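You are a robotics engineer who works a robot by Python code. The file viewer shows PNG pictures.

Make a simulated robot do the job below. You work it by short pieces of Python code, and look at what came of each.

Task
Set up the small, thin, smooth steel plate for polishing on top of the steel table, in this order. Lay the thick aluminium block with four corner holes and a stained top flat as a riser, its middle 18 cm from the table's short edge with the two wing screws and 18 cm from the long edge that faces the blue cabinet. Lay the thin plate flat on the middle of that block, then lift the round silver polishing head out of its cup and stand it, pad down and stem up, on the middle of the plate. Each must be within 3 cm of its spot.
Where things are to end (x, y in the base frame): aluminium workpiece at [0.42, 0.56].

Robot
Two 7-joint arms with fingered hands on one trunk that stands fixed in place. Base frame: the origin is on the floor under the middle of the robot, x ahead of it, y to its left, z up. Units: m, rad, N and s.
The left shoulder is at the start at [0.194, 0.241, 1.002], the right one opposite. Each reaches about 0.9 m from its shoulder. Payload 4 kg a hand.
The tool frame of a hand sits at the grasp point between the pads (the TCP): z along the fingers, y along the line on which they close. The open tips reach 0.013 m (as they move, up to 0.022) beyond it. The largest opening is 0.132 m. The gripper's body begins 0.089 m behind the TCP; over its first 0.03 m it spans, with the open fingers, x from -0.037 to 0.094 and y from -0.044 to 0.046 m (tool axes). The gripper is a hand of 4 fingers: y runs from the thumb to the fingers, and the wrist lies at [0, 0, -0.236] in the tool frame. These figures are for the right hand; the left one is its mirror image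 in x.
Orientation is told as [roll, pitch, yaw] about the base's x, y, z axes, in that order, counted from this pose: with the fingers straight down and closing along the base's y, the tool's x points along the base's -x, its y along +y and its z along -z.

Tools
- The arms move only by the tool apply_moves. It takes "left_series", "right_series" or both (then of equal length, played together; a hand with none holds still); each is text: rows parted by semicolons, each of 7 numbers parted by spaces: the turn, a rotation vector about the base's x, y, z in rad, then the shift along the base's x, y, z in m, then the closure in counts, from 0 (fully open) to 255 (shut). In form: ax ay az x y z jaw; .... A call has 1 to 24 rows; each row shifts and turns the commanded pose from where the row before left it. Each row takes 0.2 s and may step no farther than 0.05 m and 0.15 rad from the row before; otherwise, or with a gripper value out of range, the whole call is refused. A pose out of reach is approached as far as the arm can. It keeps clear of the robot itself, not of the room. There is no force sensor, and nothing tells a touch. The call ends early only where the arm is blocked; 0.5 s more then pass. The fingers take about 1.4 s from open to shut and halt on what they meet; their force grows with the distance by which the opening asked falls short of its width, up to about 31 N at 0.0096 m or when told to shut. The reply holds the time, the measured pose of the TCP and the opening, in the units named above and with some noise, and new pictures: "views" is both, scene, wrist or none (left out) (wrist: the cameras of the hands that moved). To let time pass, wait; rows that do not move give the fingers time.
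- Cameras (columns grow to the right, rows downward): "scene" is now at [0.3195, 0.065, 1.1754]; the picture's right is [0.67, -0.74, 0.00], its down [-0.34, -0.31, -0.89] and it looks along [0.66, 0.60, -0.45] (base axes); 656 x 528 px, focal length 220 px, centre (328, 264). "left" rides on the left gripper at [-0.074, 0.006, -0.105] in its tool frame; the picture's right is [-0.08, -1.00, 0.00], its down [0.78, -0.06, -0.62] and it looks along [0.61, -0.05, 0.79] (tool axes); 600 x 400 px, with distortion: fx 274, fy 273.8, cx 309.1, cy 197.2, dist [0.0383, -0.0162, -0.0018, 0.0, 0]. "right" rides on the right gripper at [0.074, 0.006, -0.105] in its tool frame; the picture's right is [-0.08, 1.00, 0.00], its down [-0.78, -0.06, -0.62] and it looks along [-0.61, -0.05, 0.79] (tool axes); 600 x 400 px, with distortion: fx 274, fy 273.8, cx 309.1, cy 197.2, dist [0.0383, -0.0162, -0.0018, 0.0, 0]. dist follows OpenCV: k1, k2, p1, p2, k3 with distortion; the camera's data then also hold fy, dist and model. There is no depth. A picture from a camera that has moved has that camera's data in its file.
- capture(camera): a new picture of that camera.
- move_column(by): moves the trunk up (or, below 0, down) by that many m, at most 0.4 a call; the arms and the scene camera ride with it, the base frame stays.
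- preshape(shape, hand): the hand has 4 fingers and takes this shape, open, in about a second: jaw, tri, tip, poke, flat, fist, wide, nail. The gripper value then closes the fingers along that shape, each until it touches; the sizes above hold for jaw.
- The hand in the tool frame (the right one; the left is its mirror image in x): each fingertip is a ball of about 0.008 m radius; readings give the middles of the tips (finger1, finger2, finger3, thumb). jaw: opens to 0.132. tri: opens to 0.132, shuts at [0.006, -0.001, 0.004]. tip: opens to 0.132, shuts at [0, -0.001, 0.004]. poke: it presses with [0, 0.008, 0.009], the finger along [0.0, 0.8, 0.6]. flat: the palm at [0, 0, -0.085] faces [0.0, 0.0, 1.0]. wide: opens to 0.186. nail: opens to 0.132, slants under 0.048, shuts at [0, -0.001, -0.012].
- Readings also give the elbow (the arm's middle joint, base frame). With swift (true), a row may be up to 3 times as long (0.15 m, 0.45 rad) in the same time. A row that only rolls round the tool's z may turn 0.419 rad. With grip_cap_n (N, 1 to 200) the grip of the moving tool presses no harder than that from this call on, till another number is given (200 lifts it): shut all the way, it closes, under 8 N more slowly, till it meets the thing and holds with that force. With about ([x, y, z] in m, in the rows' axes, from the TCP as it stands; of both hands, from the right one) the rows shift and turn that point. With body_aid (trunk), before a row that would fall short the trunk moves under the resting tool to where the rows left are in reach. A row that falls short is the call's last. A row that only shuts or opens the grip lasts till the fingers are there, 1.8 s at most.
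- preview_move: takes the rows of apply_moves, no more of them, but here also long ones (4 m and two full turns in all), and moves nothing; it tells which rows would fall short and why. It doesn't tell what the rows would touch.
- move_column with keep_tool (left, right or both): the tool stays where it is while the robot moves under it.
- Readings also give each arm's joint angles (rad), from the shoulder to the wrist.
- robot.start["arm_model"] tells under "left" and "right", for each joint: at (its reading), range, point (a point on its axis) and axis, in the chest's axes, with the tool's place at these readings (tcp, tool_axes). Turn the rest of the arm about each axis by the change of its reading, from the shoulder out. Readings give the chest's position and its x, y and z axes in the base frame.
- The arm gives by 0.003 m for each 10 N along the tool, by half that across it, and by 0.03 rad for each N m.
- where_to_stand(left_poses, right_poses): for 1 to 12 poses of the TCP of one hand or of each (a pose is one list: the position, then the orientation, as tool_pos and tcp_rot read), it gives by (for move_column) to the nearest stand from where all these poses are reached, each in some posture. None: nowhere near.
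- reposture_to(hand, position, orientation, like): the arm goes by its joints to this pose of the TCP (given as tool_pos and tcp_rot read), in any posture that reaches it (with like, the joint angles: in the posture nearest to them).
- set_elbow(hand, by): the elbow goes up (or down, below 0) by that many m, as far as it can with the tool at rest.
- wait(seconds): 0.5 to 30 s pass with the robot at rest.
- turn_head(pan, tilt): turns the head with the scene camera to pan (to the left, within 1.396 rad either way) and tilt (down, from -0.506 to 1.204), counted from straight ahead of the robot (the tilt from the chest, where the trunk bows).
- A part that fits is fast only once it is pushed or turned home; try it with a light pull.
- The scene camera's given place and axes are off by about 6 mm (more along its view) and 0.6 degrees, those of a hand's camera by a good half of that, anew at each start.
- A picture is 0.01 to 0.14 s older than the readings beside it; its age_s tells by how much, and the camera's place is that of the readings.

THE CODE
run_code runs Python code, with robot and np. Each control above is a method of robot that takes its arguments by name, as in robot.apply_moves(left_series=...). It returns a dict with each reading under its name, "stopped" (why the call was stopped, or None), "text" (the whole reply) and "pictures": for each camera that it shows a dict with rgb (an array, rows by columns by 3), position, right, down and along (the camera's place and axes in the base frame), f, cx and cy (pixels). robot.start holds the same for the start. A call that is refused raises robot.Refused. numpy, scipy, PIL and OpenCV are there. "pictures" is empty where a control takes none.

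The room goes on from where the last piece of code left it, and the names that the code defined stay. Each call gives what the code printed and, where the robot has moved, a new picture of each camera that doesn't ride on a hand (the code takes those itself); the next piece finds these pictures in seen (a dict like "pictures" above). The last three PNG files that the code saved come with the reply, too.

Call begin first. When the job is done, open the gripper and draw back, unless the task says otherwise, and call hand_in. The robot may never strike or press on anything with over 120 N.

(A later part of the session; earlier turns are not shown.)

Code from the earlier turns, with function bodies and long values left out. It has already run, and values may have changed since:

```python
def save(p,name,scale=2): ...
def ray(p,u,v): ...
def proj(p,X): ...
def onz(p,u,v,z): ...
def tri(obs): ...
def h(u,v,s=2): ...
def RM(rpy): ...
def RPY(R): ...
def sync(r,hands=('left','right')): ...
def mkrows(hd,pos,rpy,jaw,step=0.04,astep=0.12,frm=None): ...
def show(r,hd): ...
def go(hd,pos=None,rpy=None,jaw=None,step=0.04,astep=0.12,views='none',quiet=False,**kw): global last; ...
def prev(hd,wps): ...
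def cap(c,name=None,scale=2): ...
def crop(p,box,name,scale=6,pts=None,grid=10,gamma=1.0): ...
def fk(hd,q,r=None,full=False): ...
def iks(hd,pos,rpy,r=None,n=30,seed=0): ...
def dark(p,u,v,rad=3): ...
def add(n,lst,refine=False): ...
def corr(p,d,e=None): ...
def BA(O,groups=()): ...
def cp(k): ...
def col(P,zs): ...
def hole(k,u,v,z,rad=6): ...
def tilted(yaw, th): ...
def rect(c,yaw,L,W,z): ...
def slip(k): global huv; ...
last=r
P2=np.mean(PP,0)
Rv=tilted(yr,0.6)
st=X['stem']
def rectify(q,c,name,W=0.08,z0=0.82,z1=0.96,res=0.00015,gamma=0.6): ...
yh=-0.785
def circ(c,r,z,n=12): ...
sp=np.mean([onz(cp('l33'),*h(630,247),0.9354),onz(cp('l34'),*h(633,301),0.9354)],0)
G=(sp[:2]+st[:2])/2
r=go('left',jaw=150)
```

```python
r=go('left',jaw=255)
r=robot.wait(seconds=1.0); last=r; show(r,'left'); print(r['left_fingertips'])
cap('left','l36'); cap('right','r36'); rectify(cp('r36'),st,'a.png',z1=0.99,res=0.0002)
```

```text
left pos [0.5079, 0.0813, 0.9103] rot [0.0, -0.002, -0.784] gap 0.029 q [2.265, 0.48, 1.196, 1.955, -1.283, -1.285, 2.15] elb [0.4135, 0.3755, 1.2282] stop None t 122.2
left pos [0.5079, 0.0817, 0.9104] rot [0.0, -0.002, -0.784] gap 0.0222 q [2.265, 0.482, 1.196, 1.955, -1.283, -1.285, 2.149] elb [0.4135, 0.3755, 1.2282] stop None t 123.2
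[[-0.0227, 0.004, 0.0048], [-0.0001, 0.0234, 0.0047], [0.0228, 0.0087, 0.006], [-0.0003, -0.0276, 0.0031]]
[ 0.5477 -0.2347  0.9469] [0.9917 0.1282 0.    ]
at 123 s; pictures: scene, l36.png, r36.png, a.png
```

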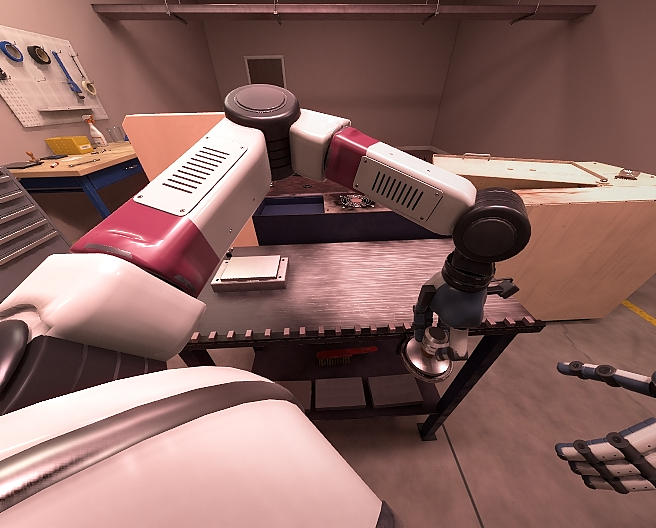

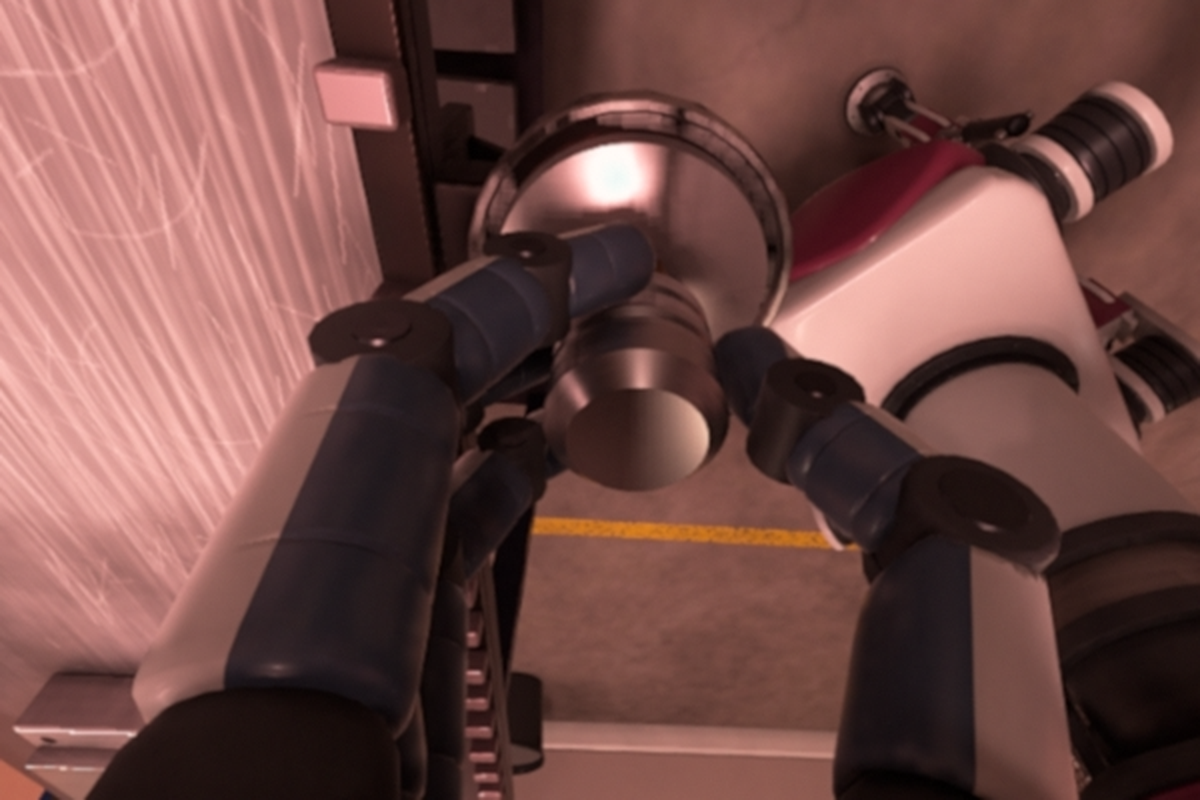

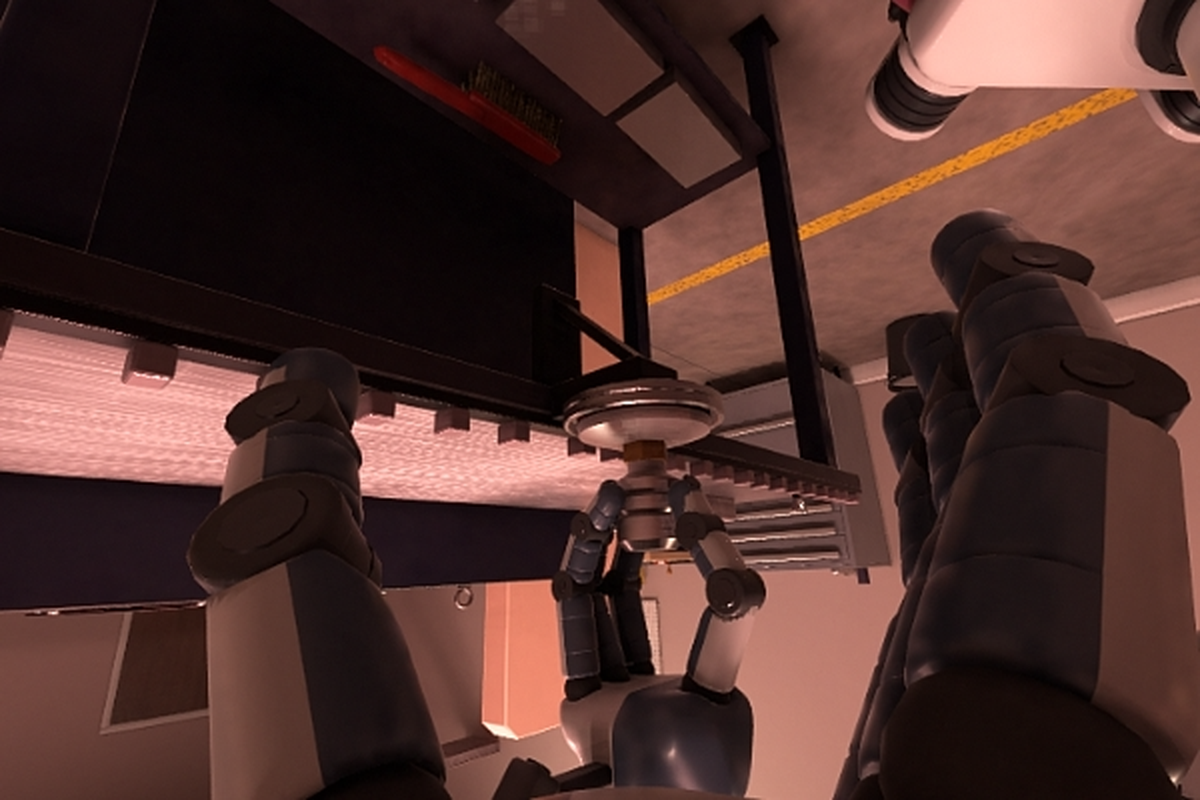

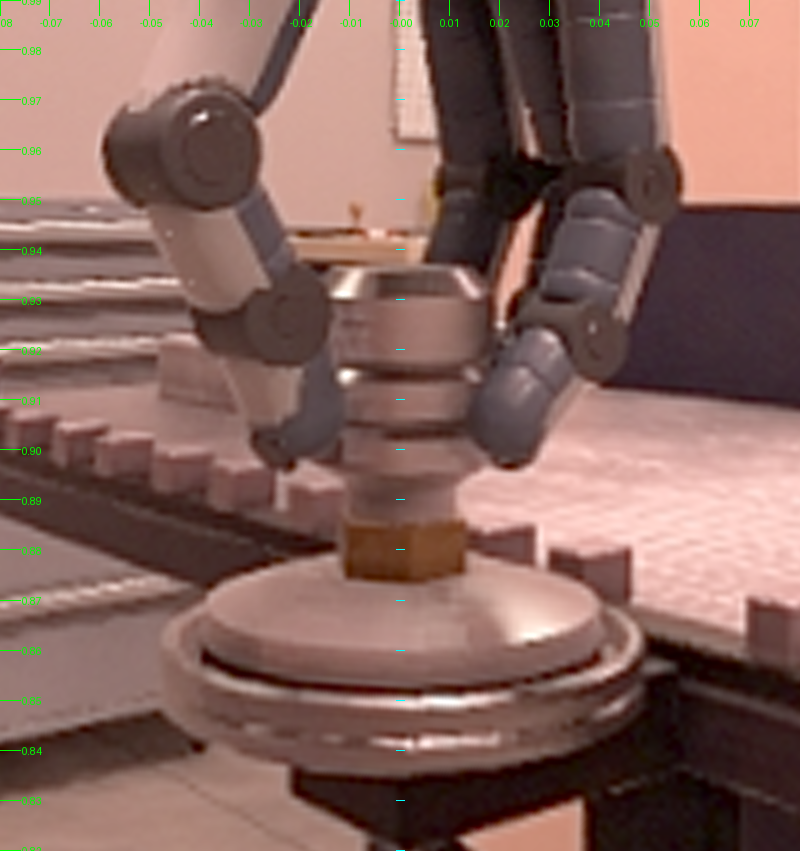

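```python
r=go('left',[*G,0.918],None,step=0.003); print(r['left_fingertips'])
cap('right','r37'); rectify(cp('r37'),st,'a.png',z1=0.99,res=0.0002)
cap('left','l37')
```

```text
left pos [0.5088, 0.0811, 0.9167] rot [0.0, -0.002, -0.784] gap 0.0191 q [2.276, 0.48, 1.201, 1.953, -1.271, -1.29, 2.145] elb [0.4158, 0.3725, 1.2329] stop None t 124.3
[[-0.0238, -0.0054, 0.001], [0.0, 0.0247, 0.0052], [0.0228, 0.0044, 0.0033], [-0.0006, -0.0208, 0.0022]]
[ 0.5479 -0.2348  0.947 ] [0.9917 0.1288 0.    ]
at 124 s; pictures: scene, r37.png, a.png, l37.png
```

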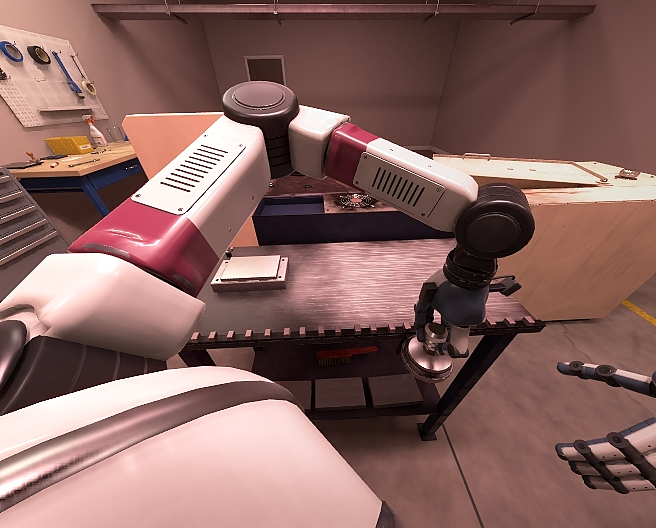

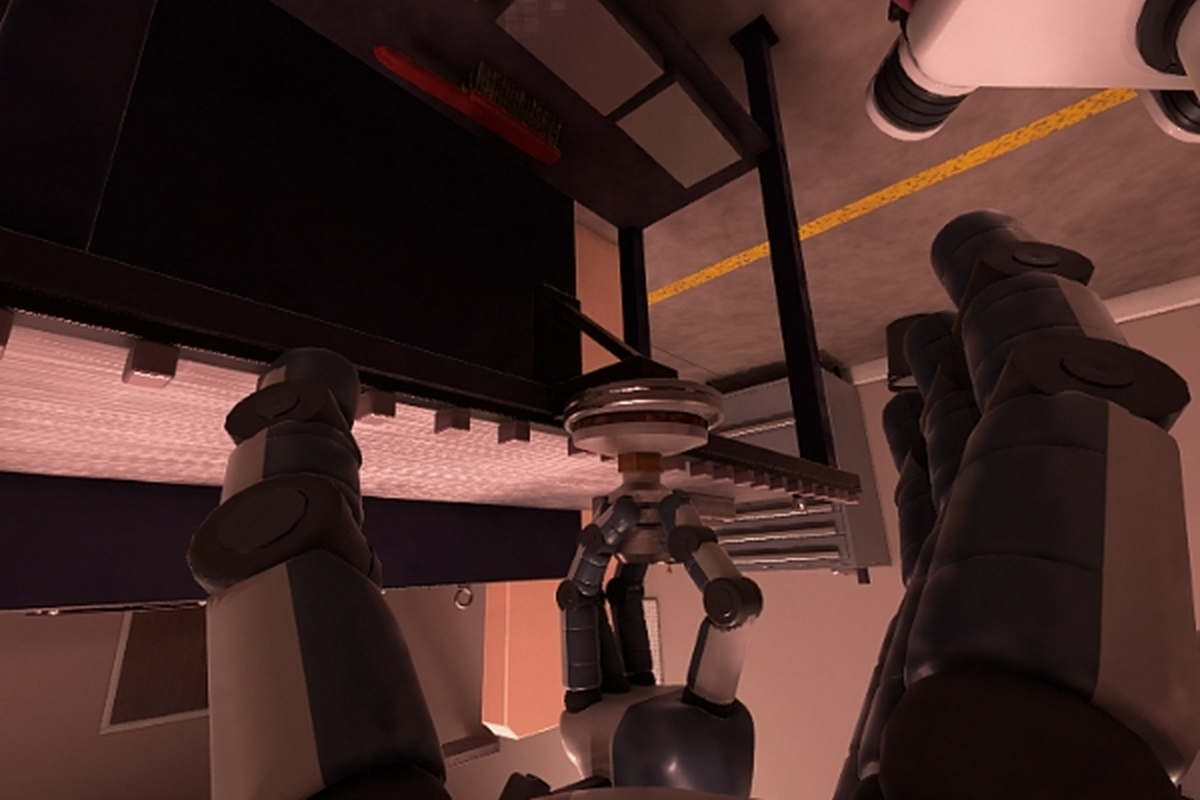

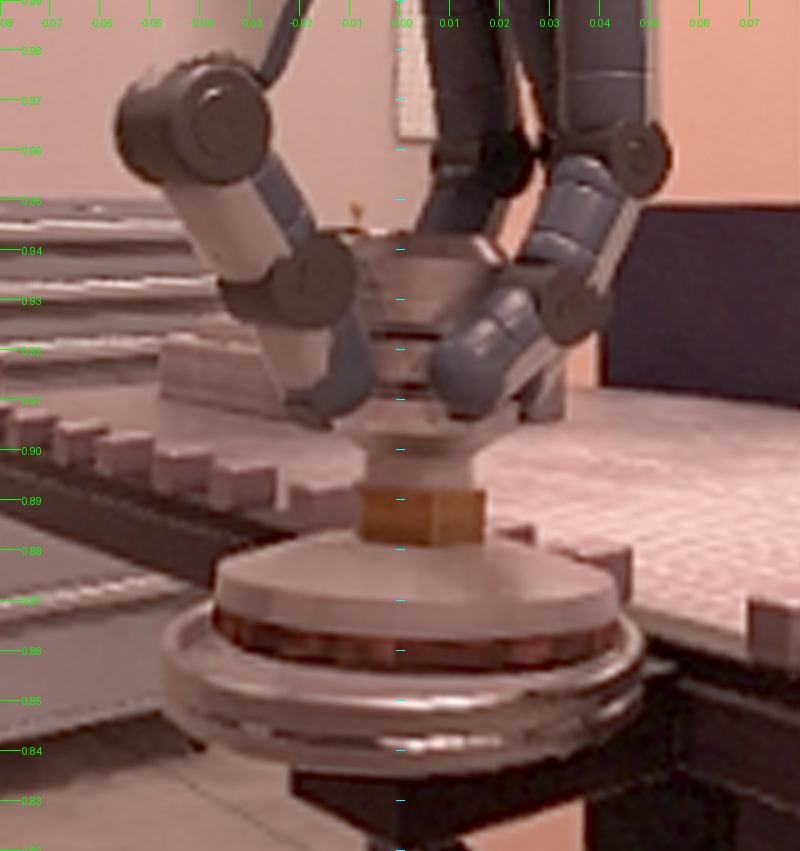

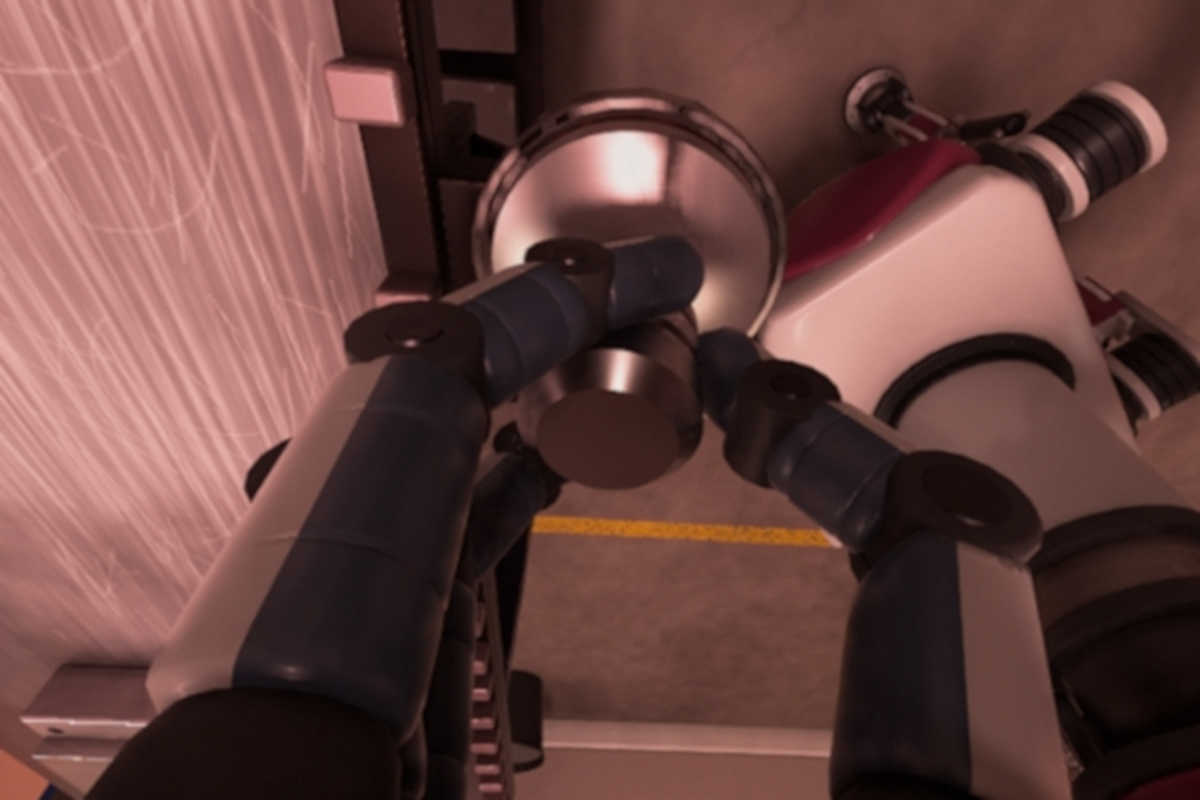

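```python
for i in range(2):
    r=robot.wait(seconds=1.5); last=r; print(r['left_finger_gap'],r['left_fingertips'])
cap('right','r38'); rectify(cp('r38'),st,'a.png',z1=0.99,res=0.0002)
cap('left','l38')
```

```text
0.0177 [[-0.0238, -0.0057, 0.0024], [0.0, 0.0247, 0.0052], [0.0223, 0.004, 0.0044], [-0.0006, -0.0208, 0.0022]]
0.0177 [[-0.0234, -0.0056, 0.0017], [0.0, 0.0247, 0.0052], [0.0223, 0.004, 0.0044], [-0.0006, -0.0208, 0.0022]]
[ 0.5479 -0.2347  0.9467] [0.9917 0.1288 0.    ]
at 127 s; pictures: scene, r38.png, a.png, l38.png
```

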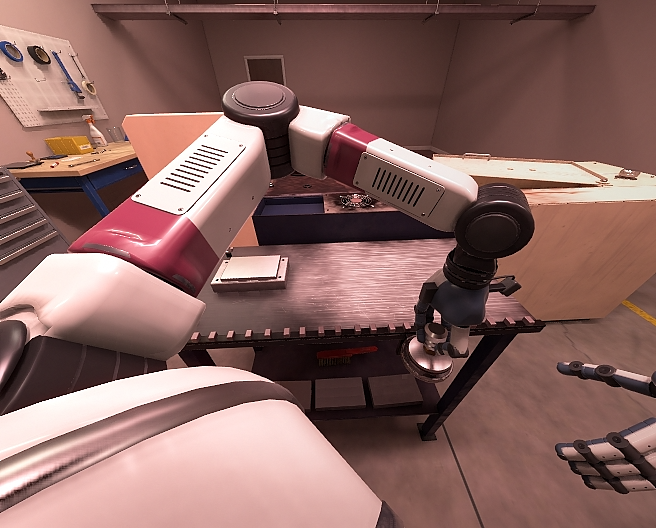

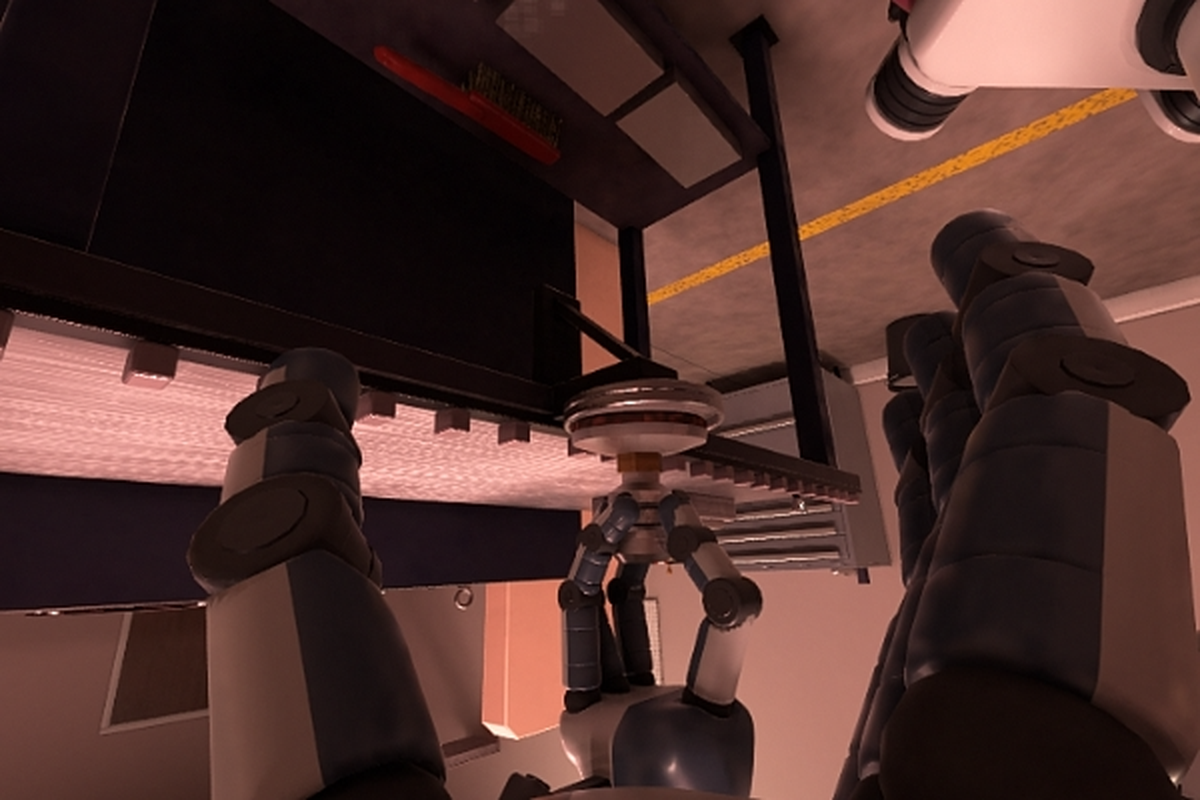

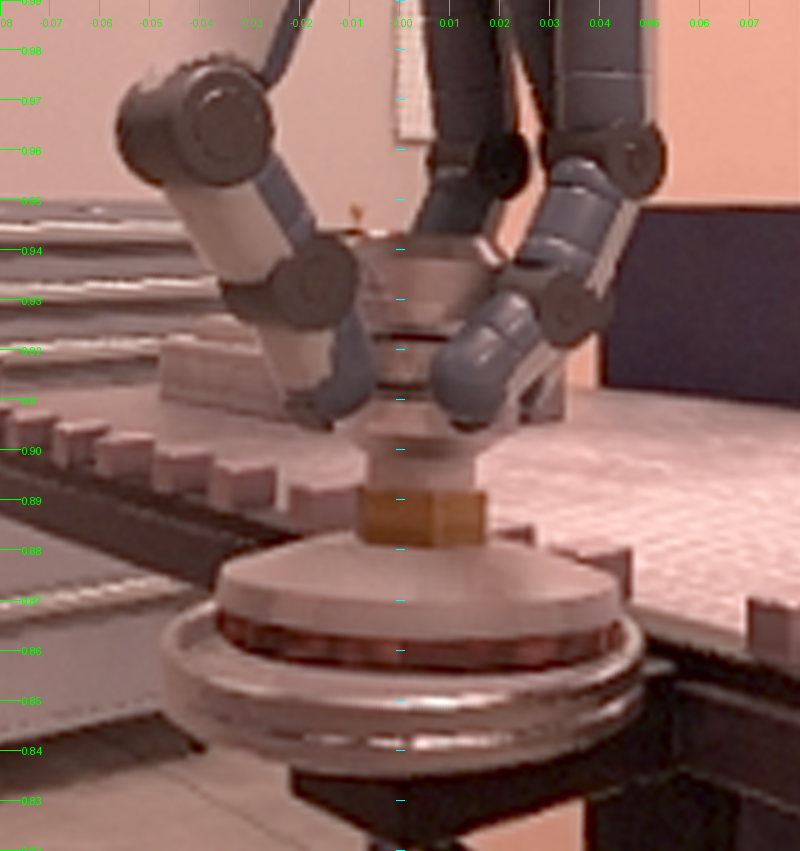

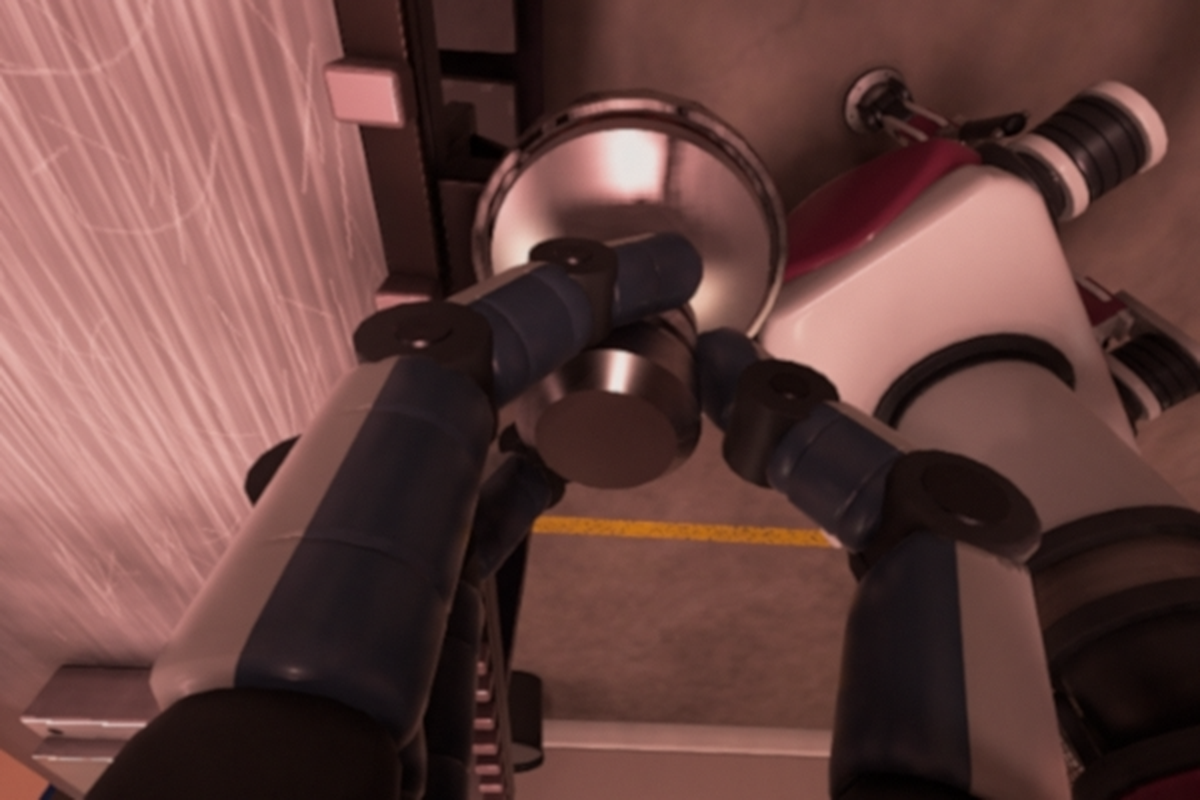

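```python
r=go('left',[*G,0.955],None,step=0.007); print(r['left_fingertips'])
cap('right','r39'); rectify(cp('r39'),st,'a.png',z0=0.84,z1=1.01,res=0.0002)
cap('left','l39')
```

```text
left pos [0.5077, 0.0813, 0.9551] rot [0.0, -0.002, -0.784] gap 0.0177 q [2.307, 0.49, 1.253, 1.925, -1.21, -1.358, 2.117] elb [0.4043, 0.3772, 1.2461] stop None t 129.0
[[-0.023, -0.005, 0.0037], [0.0, 0.0247, 0.0052], [0.0223, 0.004, 0.0044], [0.0, -0.0194, 0.0022]]
[ 0.5479 -0.2346  0.9467] [0.9917 0.1289 0.    ]
at 129 s; pictures: scene, r39.png, a.png, l39.png
```

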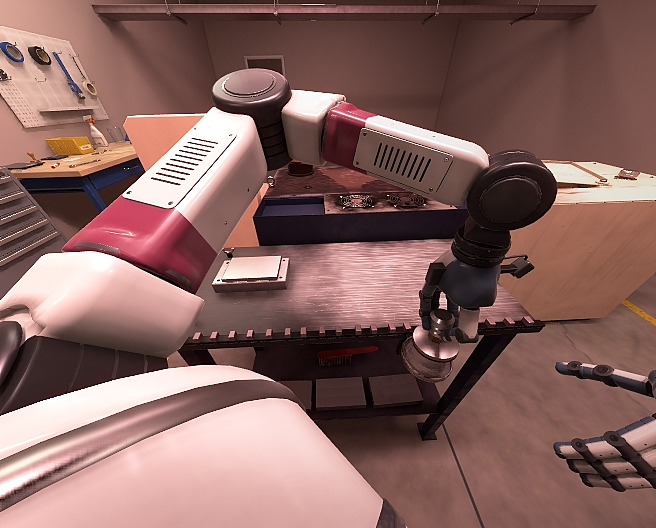

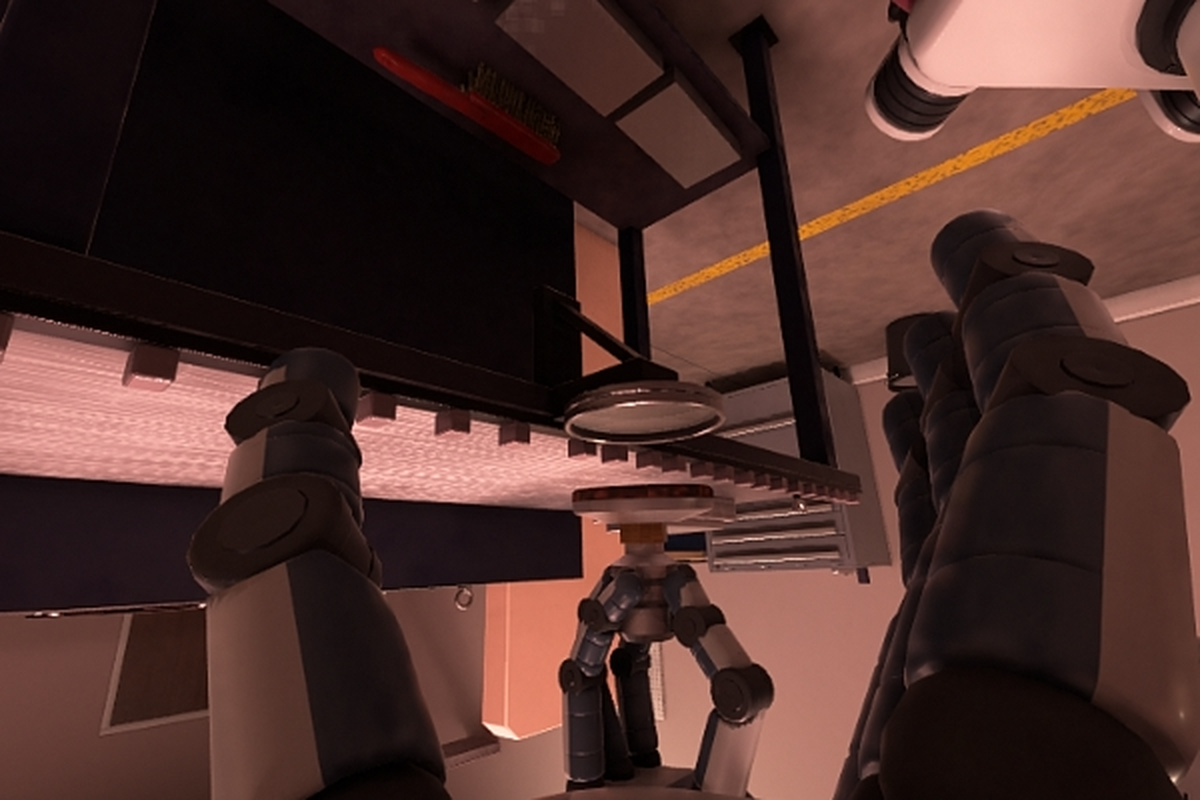

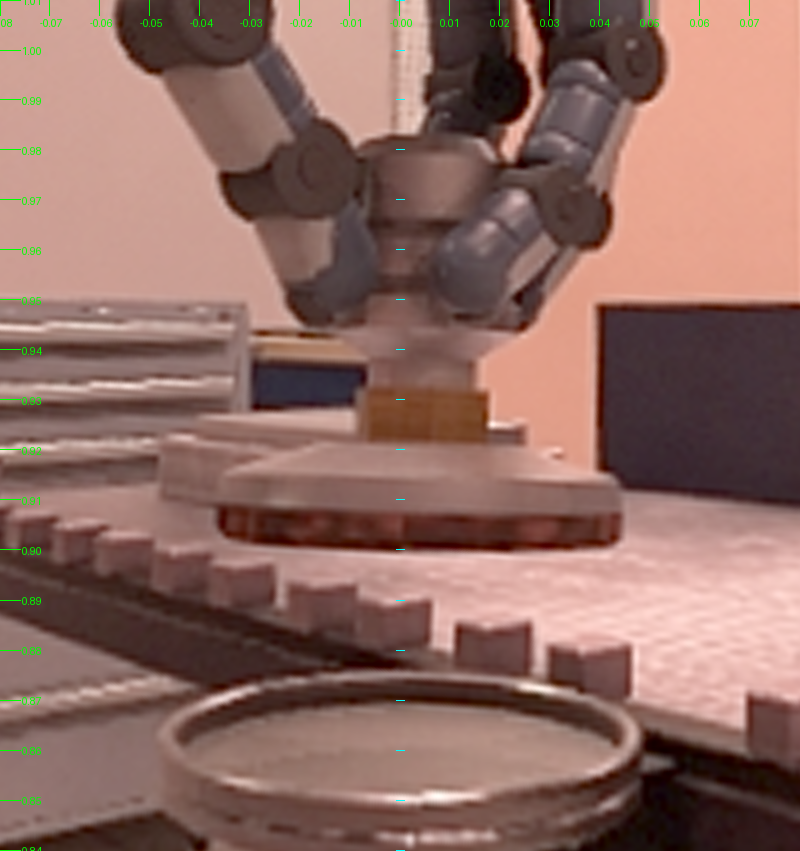

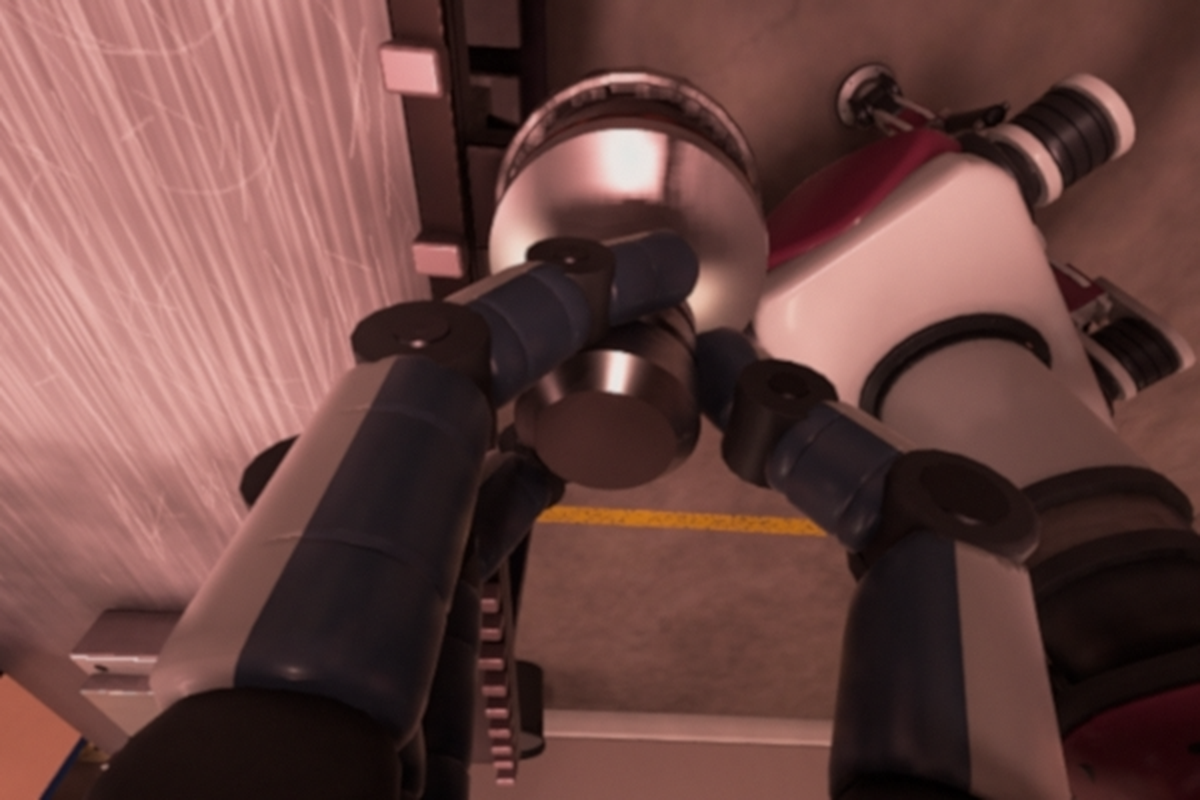

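```python
r=go('left',[0.575,0.22,0.96],None,step=0.018); print(r['left_fingertips'])
r=go('left',[0.52,0.42,0.975],None,step=0.02); print(r['left_fingertips'])
T=P2[:2]-np.array([0.003,0.001])
r=go('left',[*T,0.968],None,step=0.018); print(r['left_fingertips'])
cap('left','l40'); p=cap('scene','s40'); crop(p,(190,190,320,310),'a.png',8,gamma=0.7)
```

```text
left pos [0.5737, 0.2169, 0.9605] rot [0.0, -0.002, -0.784] gap 0.0165 q [2.323, 0.752, 1.176, 1.778, -1.244, -1.45, 1.724] elb [0.3646, 0.4562, 1.2253] stop None t 131.4
[[-0.0227, -0.004, 0.0034], [0.0, 0.0247, 0.0052], [0.0223, 0.004, 0.0044], [0.0, -0.0194, 0.0022]]
left pos [0.5208, 0.4198, 0.9744] rot [0.0, -0.002, -0.784] gap 0.0165 q [2.464, 1.257, 1.126, 1.84, -1.358, -1.662, 1.337] elb [0.2338, 0.5599, 1.1746] stop None t 134.0
[[-0.0227, -0.004, 0.0034], [0.0, 0.0247, 0.0052], [0.0223, 0.004, 0.0044], [0.0, -0.0194, 0.0022]]
left pos [0.4165, 0.5578, 0.9686] rot [0.001, -0.003, -0.783] gap 0.016 q [2.602, 1.689, 1.168, 1.857, -1.55, -1.927, 0.976] elb [0.1181, 0.5835, 1.0921] stop None t 136.4
[[-0.0227, -0.004, 0.0034], [0.0, 0.0247, 0.0052], [0.0235, 0.0046, 0.0051], [0.0, -0.0194, 0.0022]]
at 136 s; pictures: scene, l40.png, s40.png, a.png
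```

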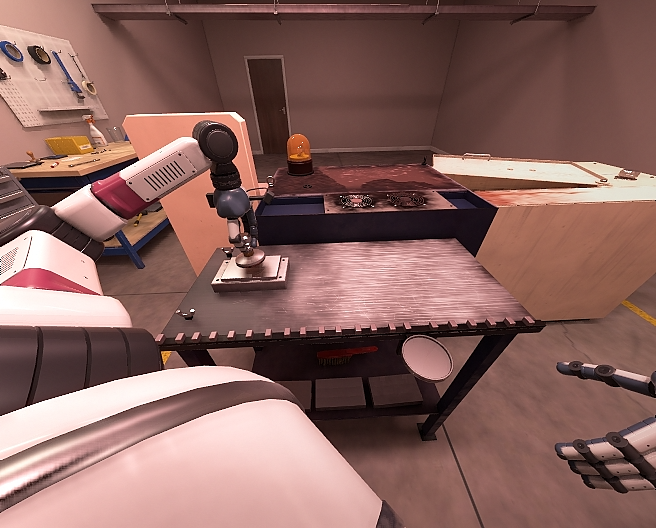

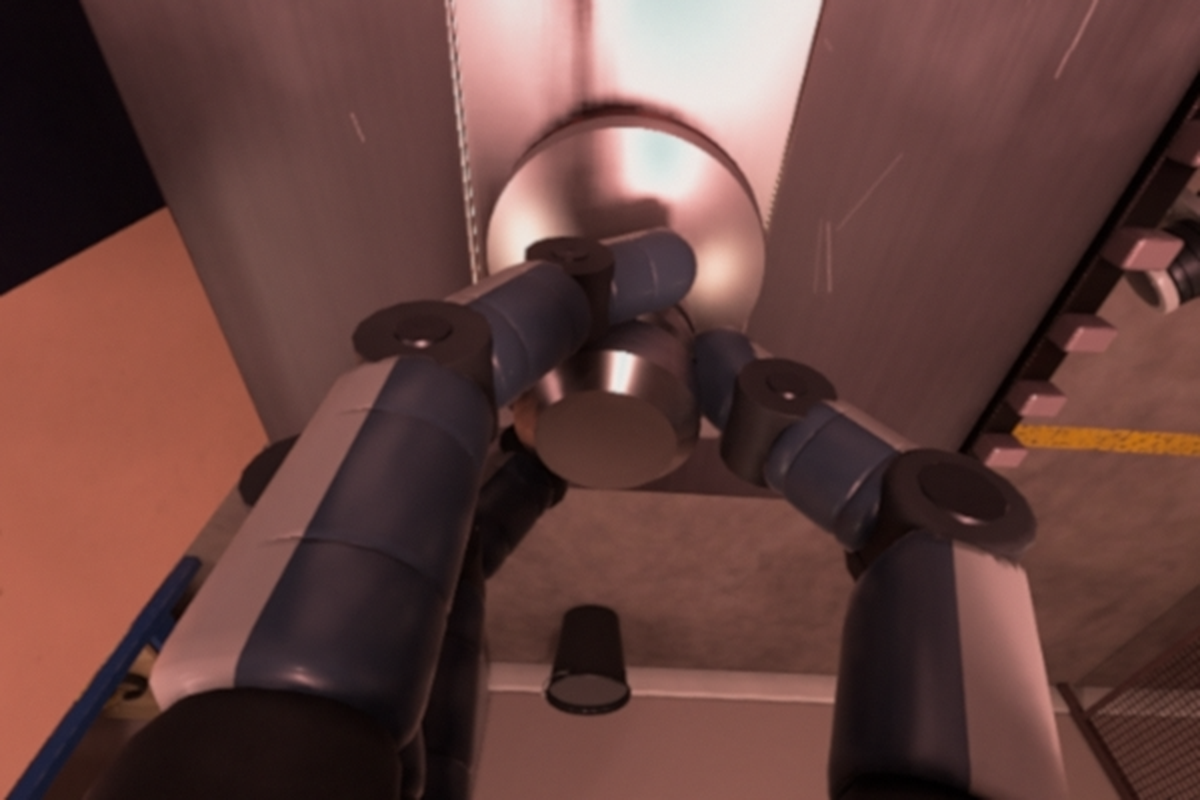

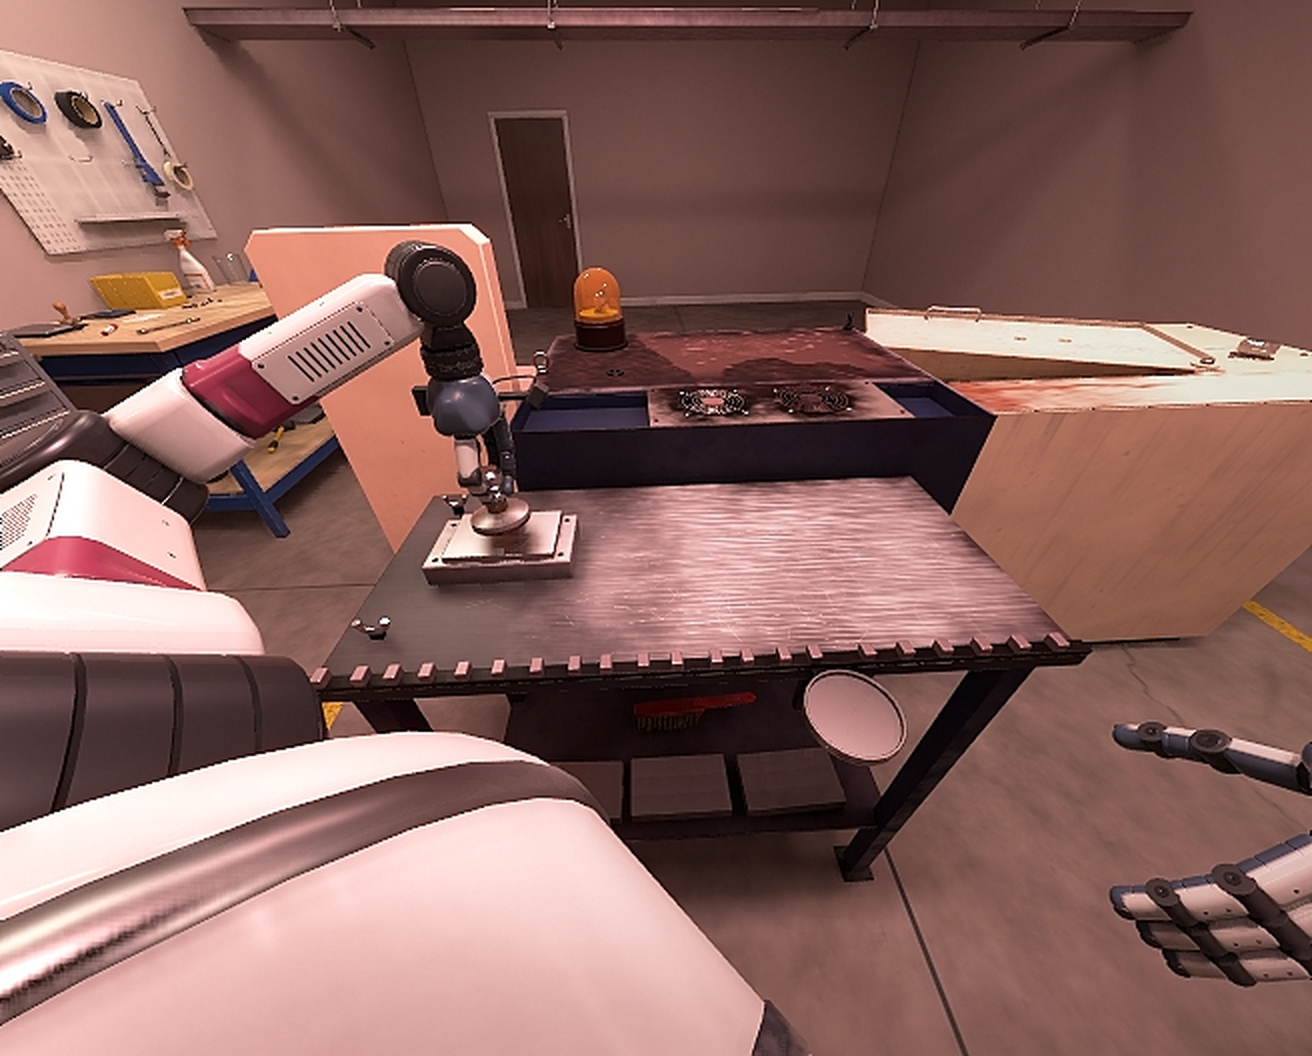

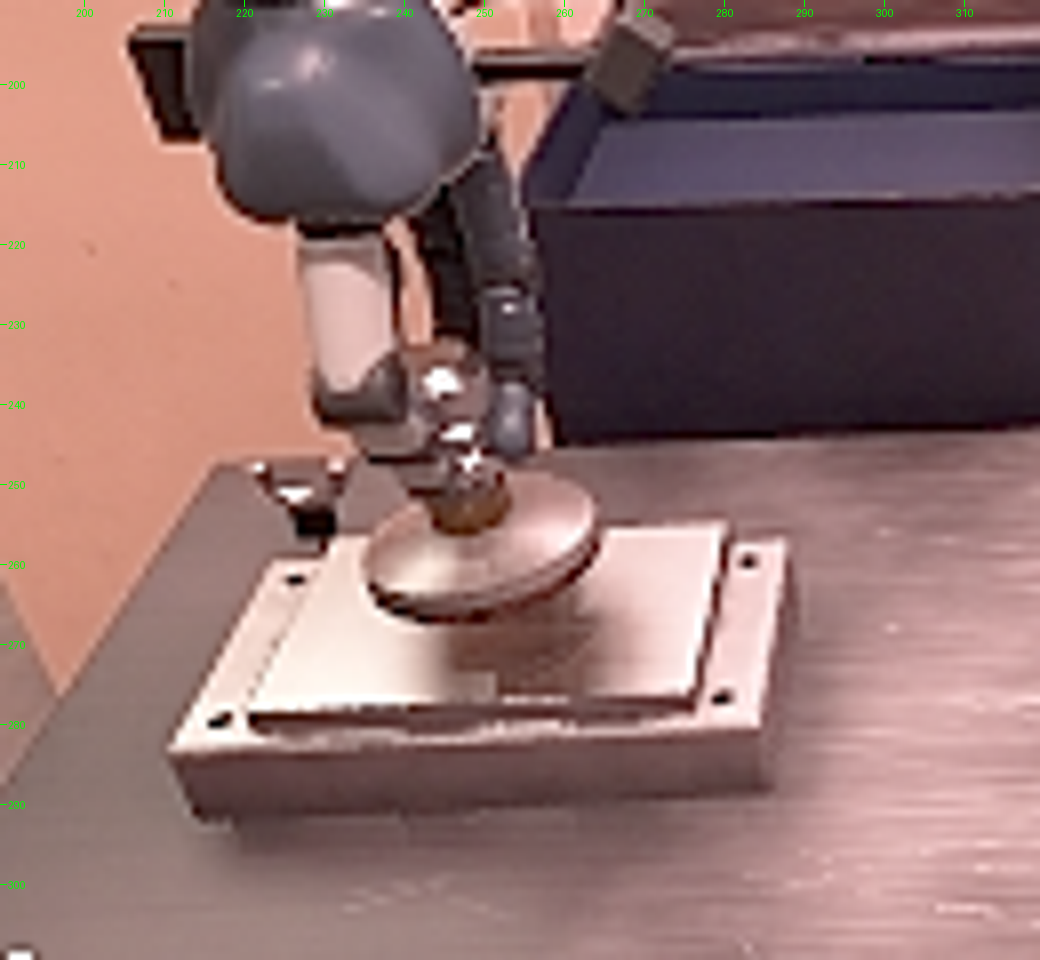

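```python
T=T+np.array([0.0005,0.002])
r=go('left',[*T,0.952],None,step=0.005)
for z in np.arange(0.950,0.9395,-0.0015):
    r=go('left',[*T,z],None,quiet=True)
    print(round(z,4),r['left_tool_pos'],r['left_tcp_rot'],r['left_finger_gap'])
    if r['left_tool_pos'][2]-z>0.0024: break
cap('left','l41'); p=cap('scene'); crop(p,(190,190,320,310),'a.png',8,gamma=0.7)
```

```text
left pos [0.4143, 0.561, 0.9509] rot [0.001, 0.001, -0.786] gap 0.0161 q [2.583, 1.705, 1.143, 1.864, -1.571, -1.888, 0.967] elb [0.1143, 0.5832, 1.0913] stop None t 137.6
0.95 [0.4172, 0.5613, 0.9501] [0.002, -0.001, -0.783] 0.0161
0.9485 [0.4163, 0.5611, 0.9497] [0.002, -0.001, -0.785] 0.0162
0.947 [0.4158, 0.5606, 0.9481] [0.003, -0.001, -0.785] 0.0162
0.9455 [0.4158, 0.5602, 0.9477] [0.006, 0.001, -0.786] 0.0161
0.944 [0.4172, 0.5593, 0.9474] [0.006, 0.001, -0.786] 0.0158
at 140 s; pictures: scene, l41.png, a.png
```

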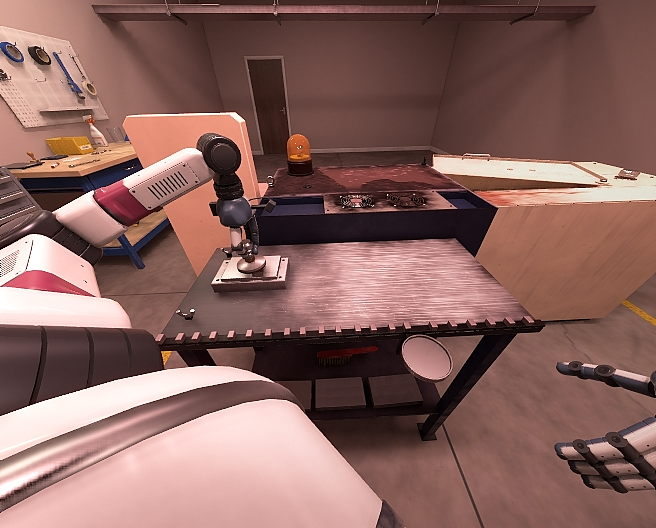

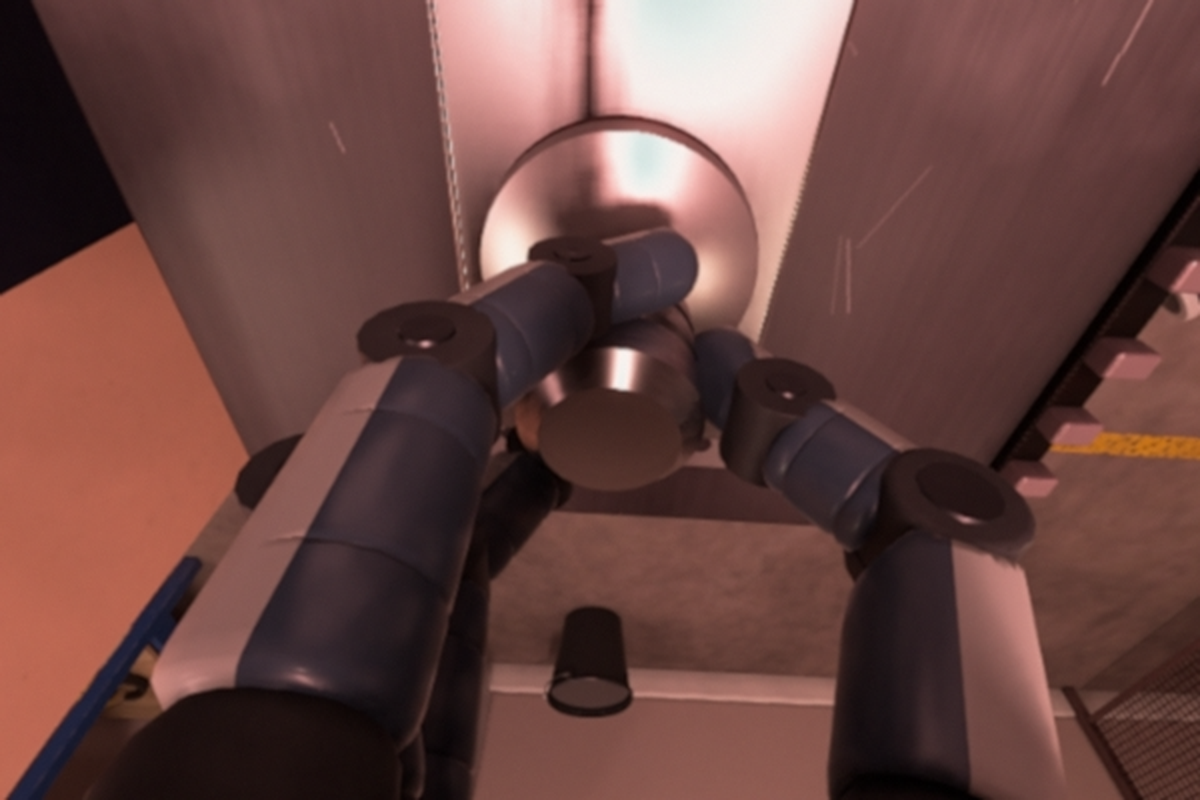

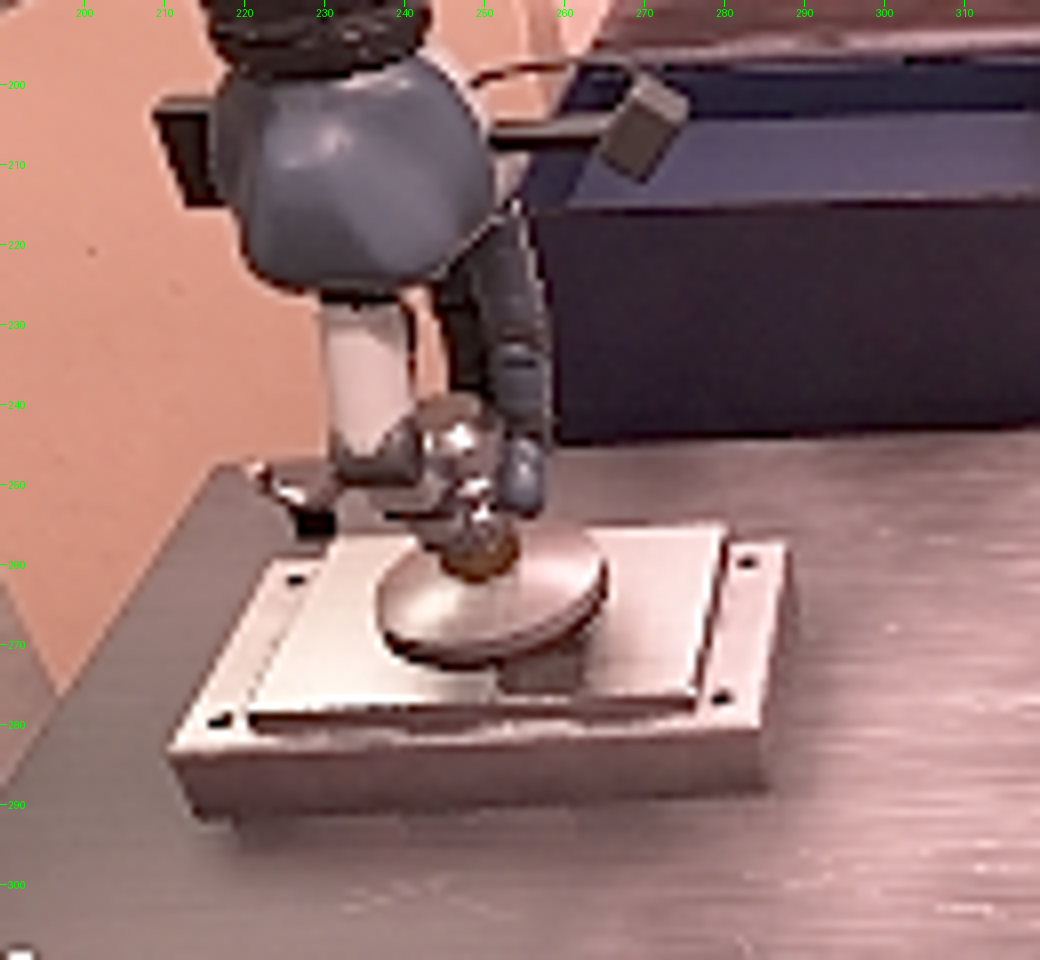

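```python
for j in (195,175,140,60):
    r=go('left',jaw=j); print(r['left_fingertips'])
r=robot.wait(seconds=1.0); last=r
cap('left','l42'); p=cap('scene'); crop(p,(190,190,320,310),'a.png',8,gamma=0.7)
```

```text
left pos [0.4168, 0.5601, 0.9443] rot [0.001, -0.003, -0.784] gap 0.0338 q [2.574, 1.712, 1.133, 1.869, -1.58, -1.871, 0.965] elb [0.1149, 0.5846, 1.0868] stop None t 142.8
[[-0.0234, 0.0243, 0.0057], [-0.0005, 0.0317, 0.0048], [0.0228, 0.0245, 0.0055], [0.0, -0.0245, 0.0041]]
left pos [0.4167, 0.5599, 0.9443] rot [0.001, -0.003, -0.784] gap 0.0423 q [2.574, 1.712, 1.133, 1.869, -1.58, -1.871, 0.965] elb [0.1134, 0.5853, 1.0883] stop None t 143.7
[[-0.0233, 0.0292, 0.0055], [-0.0005, 0.0333, 0.005], [0.0232, 0.0295, 0.0048], [0.0003, -0.0302, 0.0037]]
left pos [0.4167, 0.5599, 0.9443] rot [0.001, -0.003, -0.784] gap 0.0584 q [2.574, 1.712, 1.133, 1.869, -1.58, -1.871, 0.965] elb [0.1134, 0.5853, 1.0883] stop None t 144.5
[[-0.0236, 0.0374, 0.0055], [0.0001, 0.0388, 0.0047], [0.0231, 0.0372, 0.0052], [-0.0001, -0.0389, 0.0038]]
left pos [0.4167, 0.5599, 0.9443] rot [0.001, -0.003, -0.784] gap 0.0981 q [2.574, 1.712, 1.133, 1.869, -1.58, -1.871, 0.965] elb [0.1134, 0.5853, 1.0883] stop None t 145.7
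[[-0.0224, 0.0585, 0.0043], [0.0001, 0.0577, 0.0055], [0.0227, 0.0582, 0.0056], [-0.0006, -0.0584, 0.0044]]
at 147 s; pictures: scene, l42.png, a.png
```

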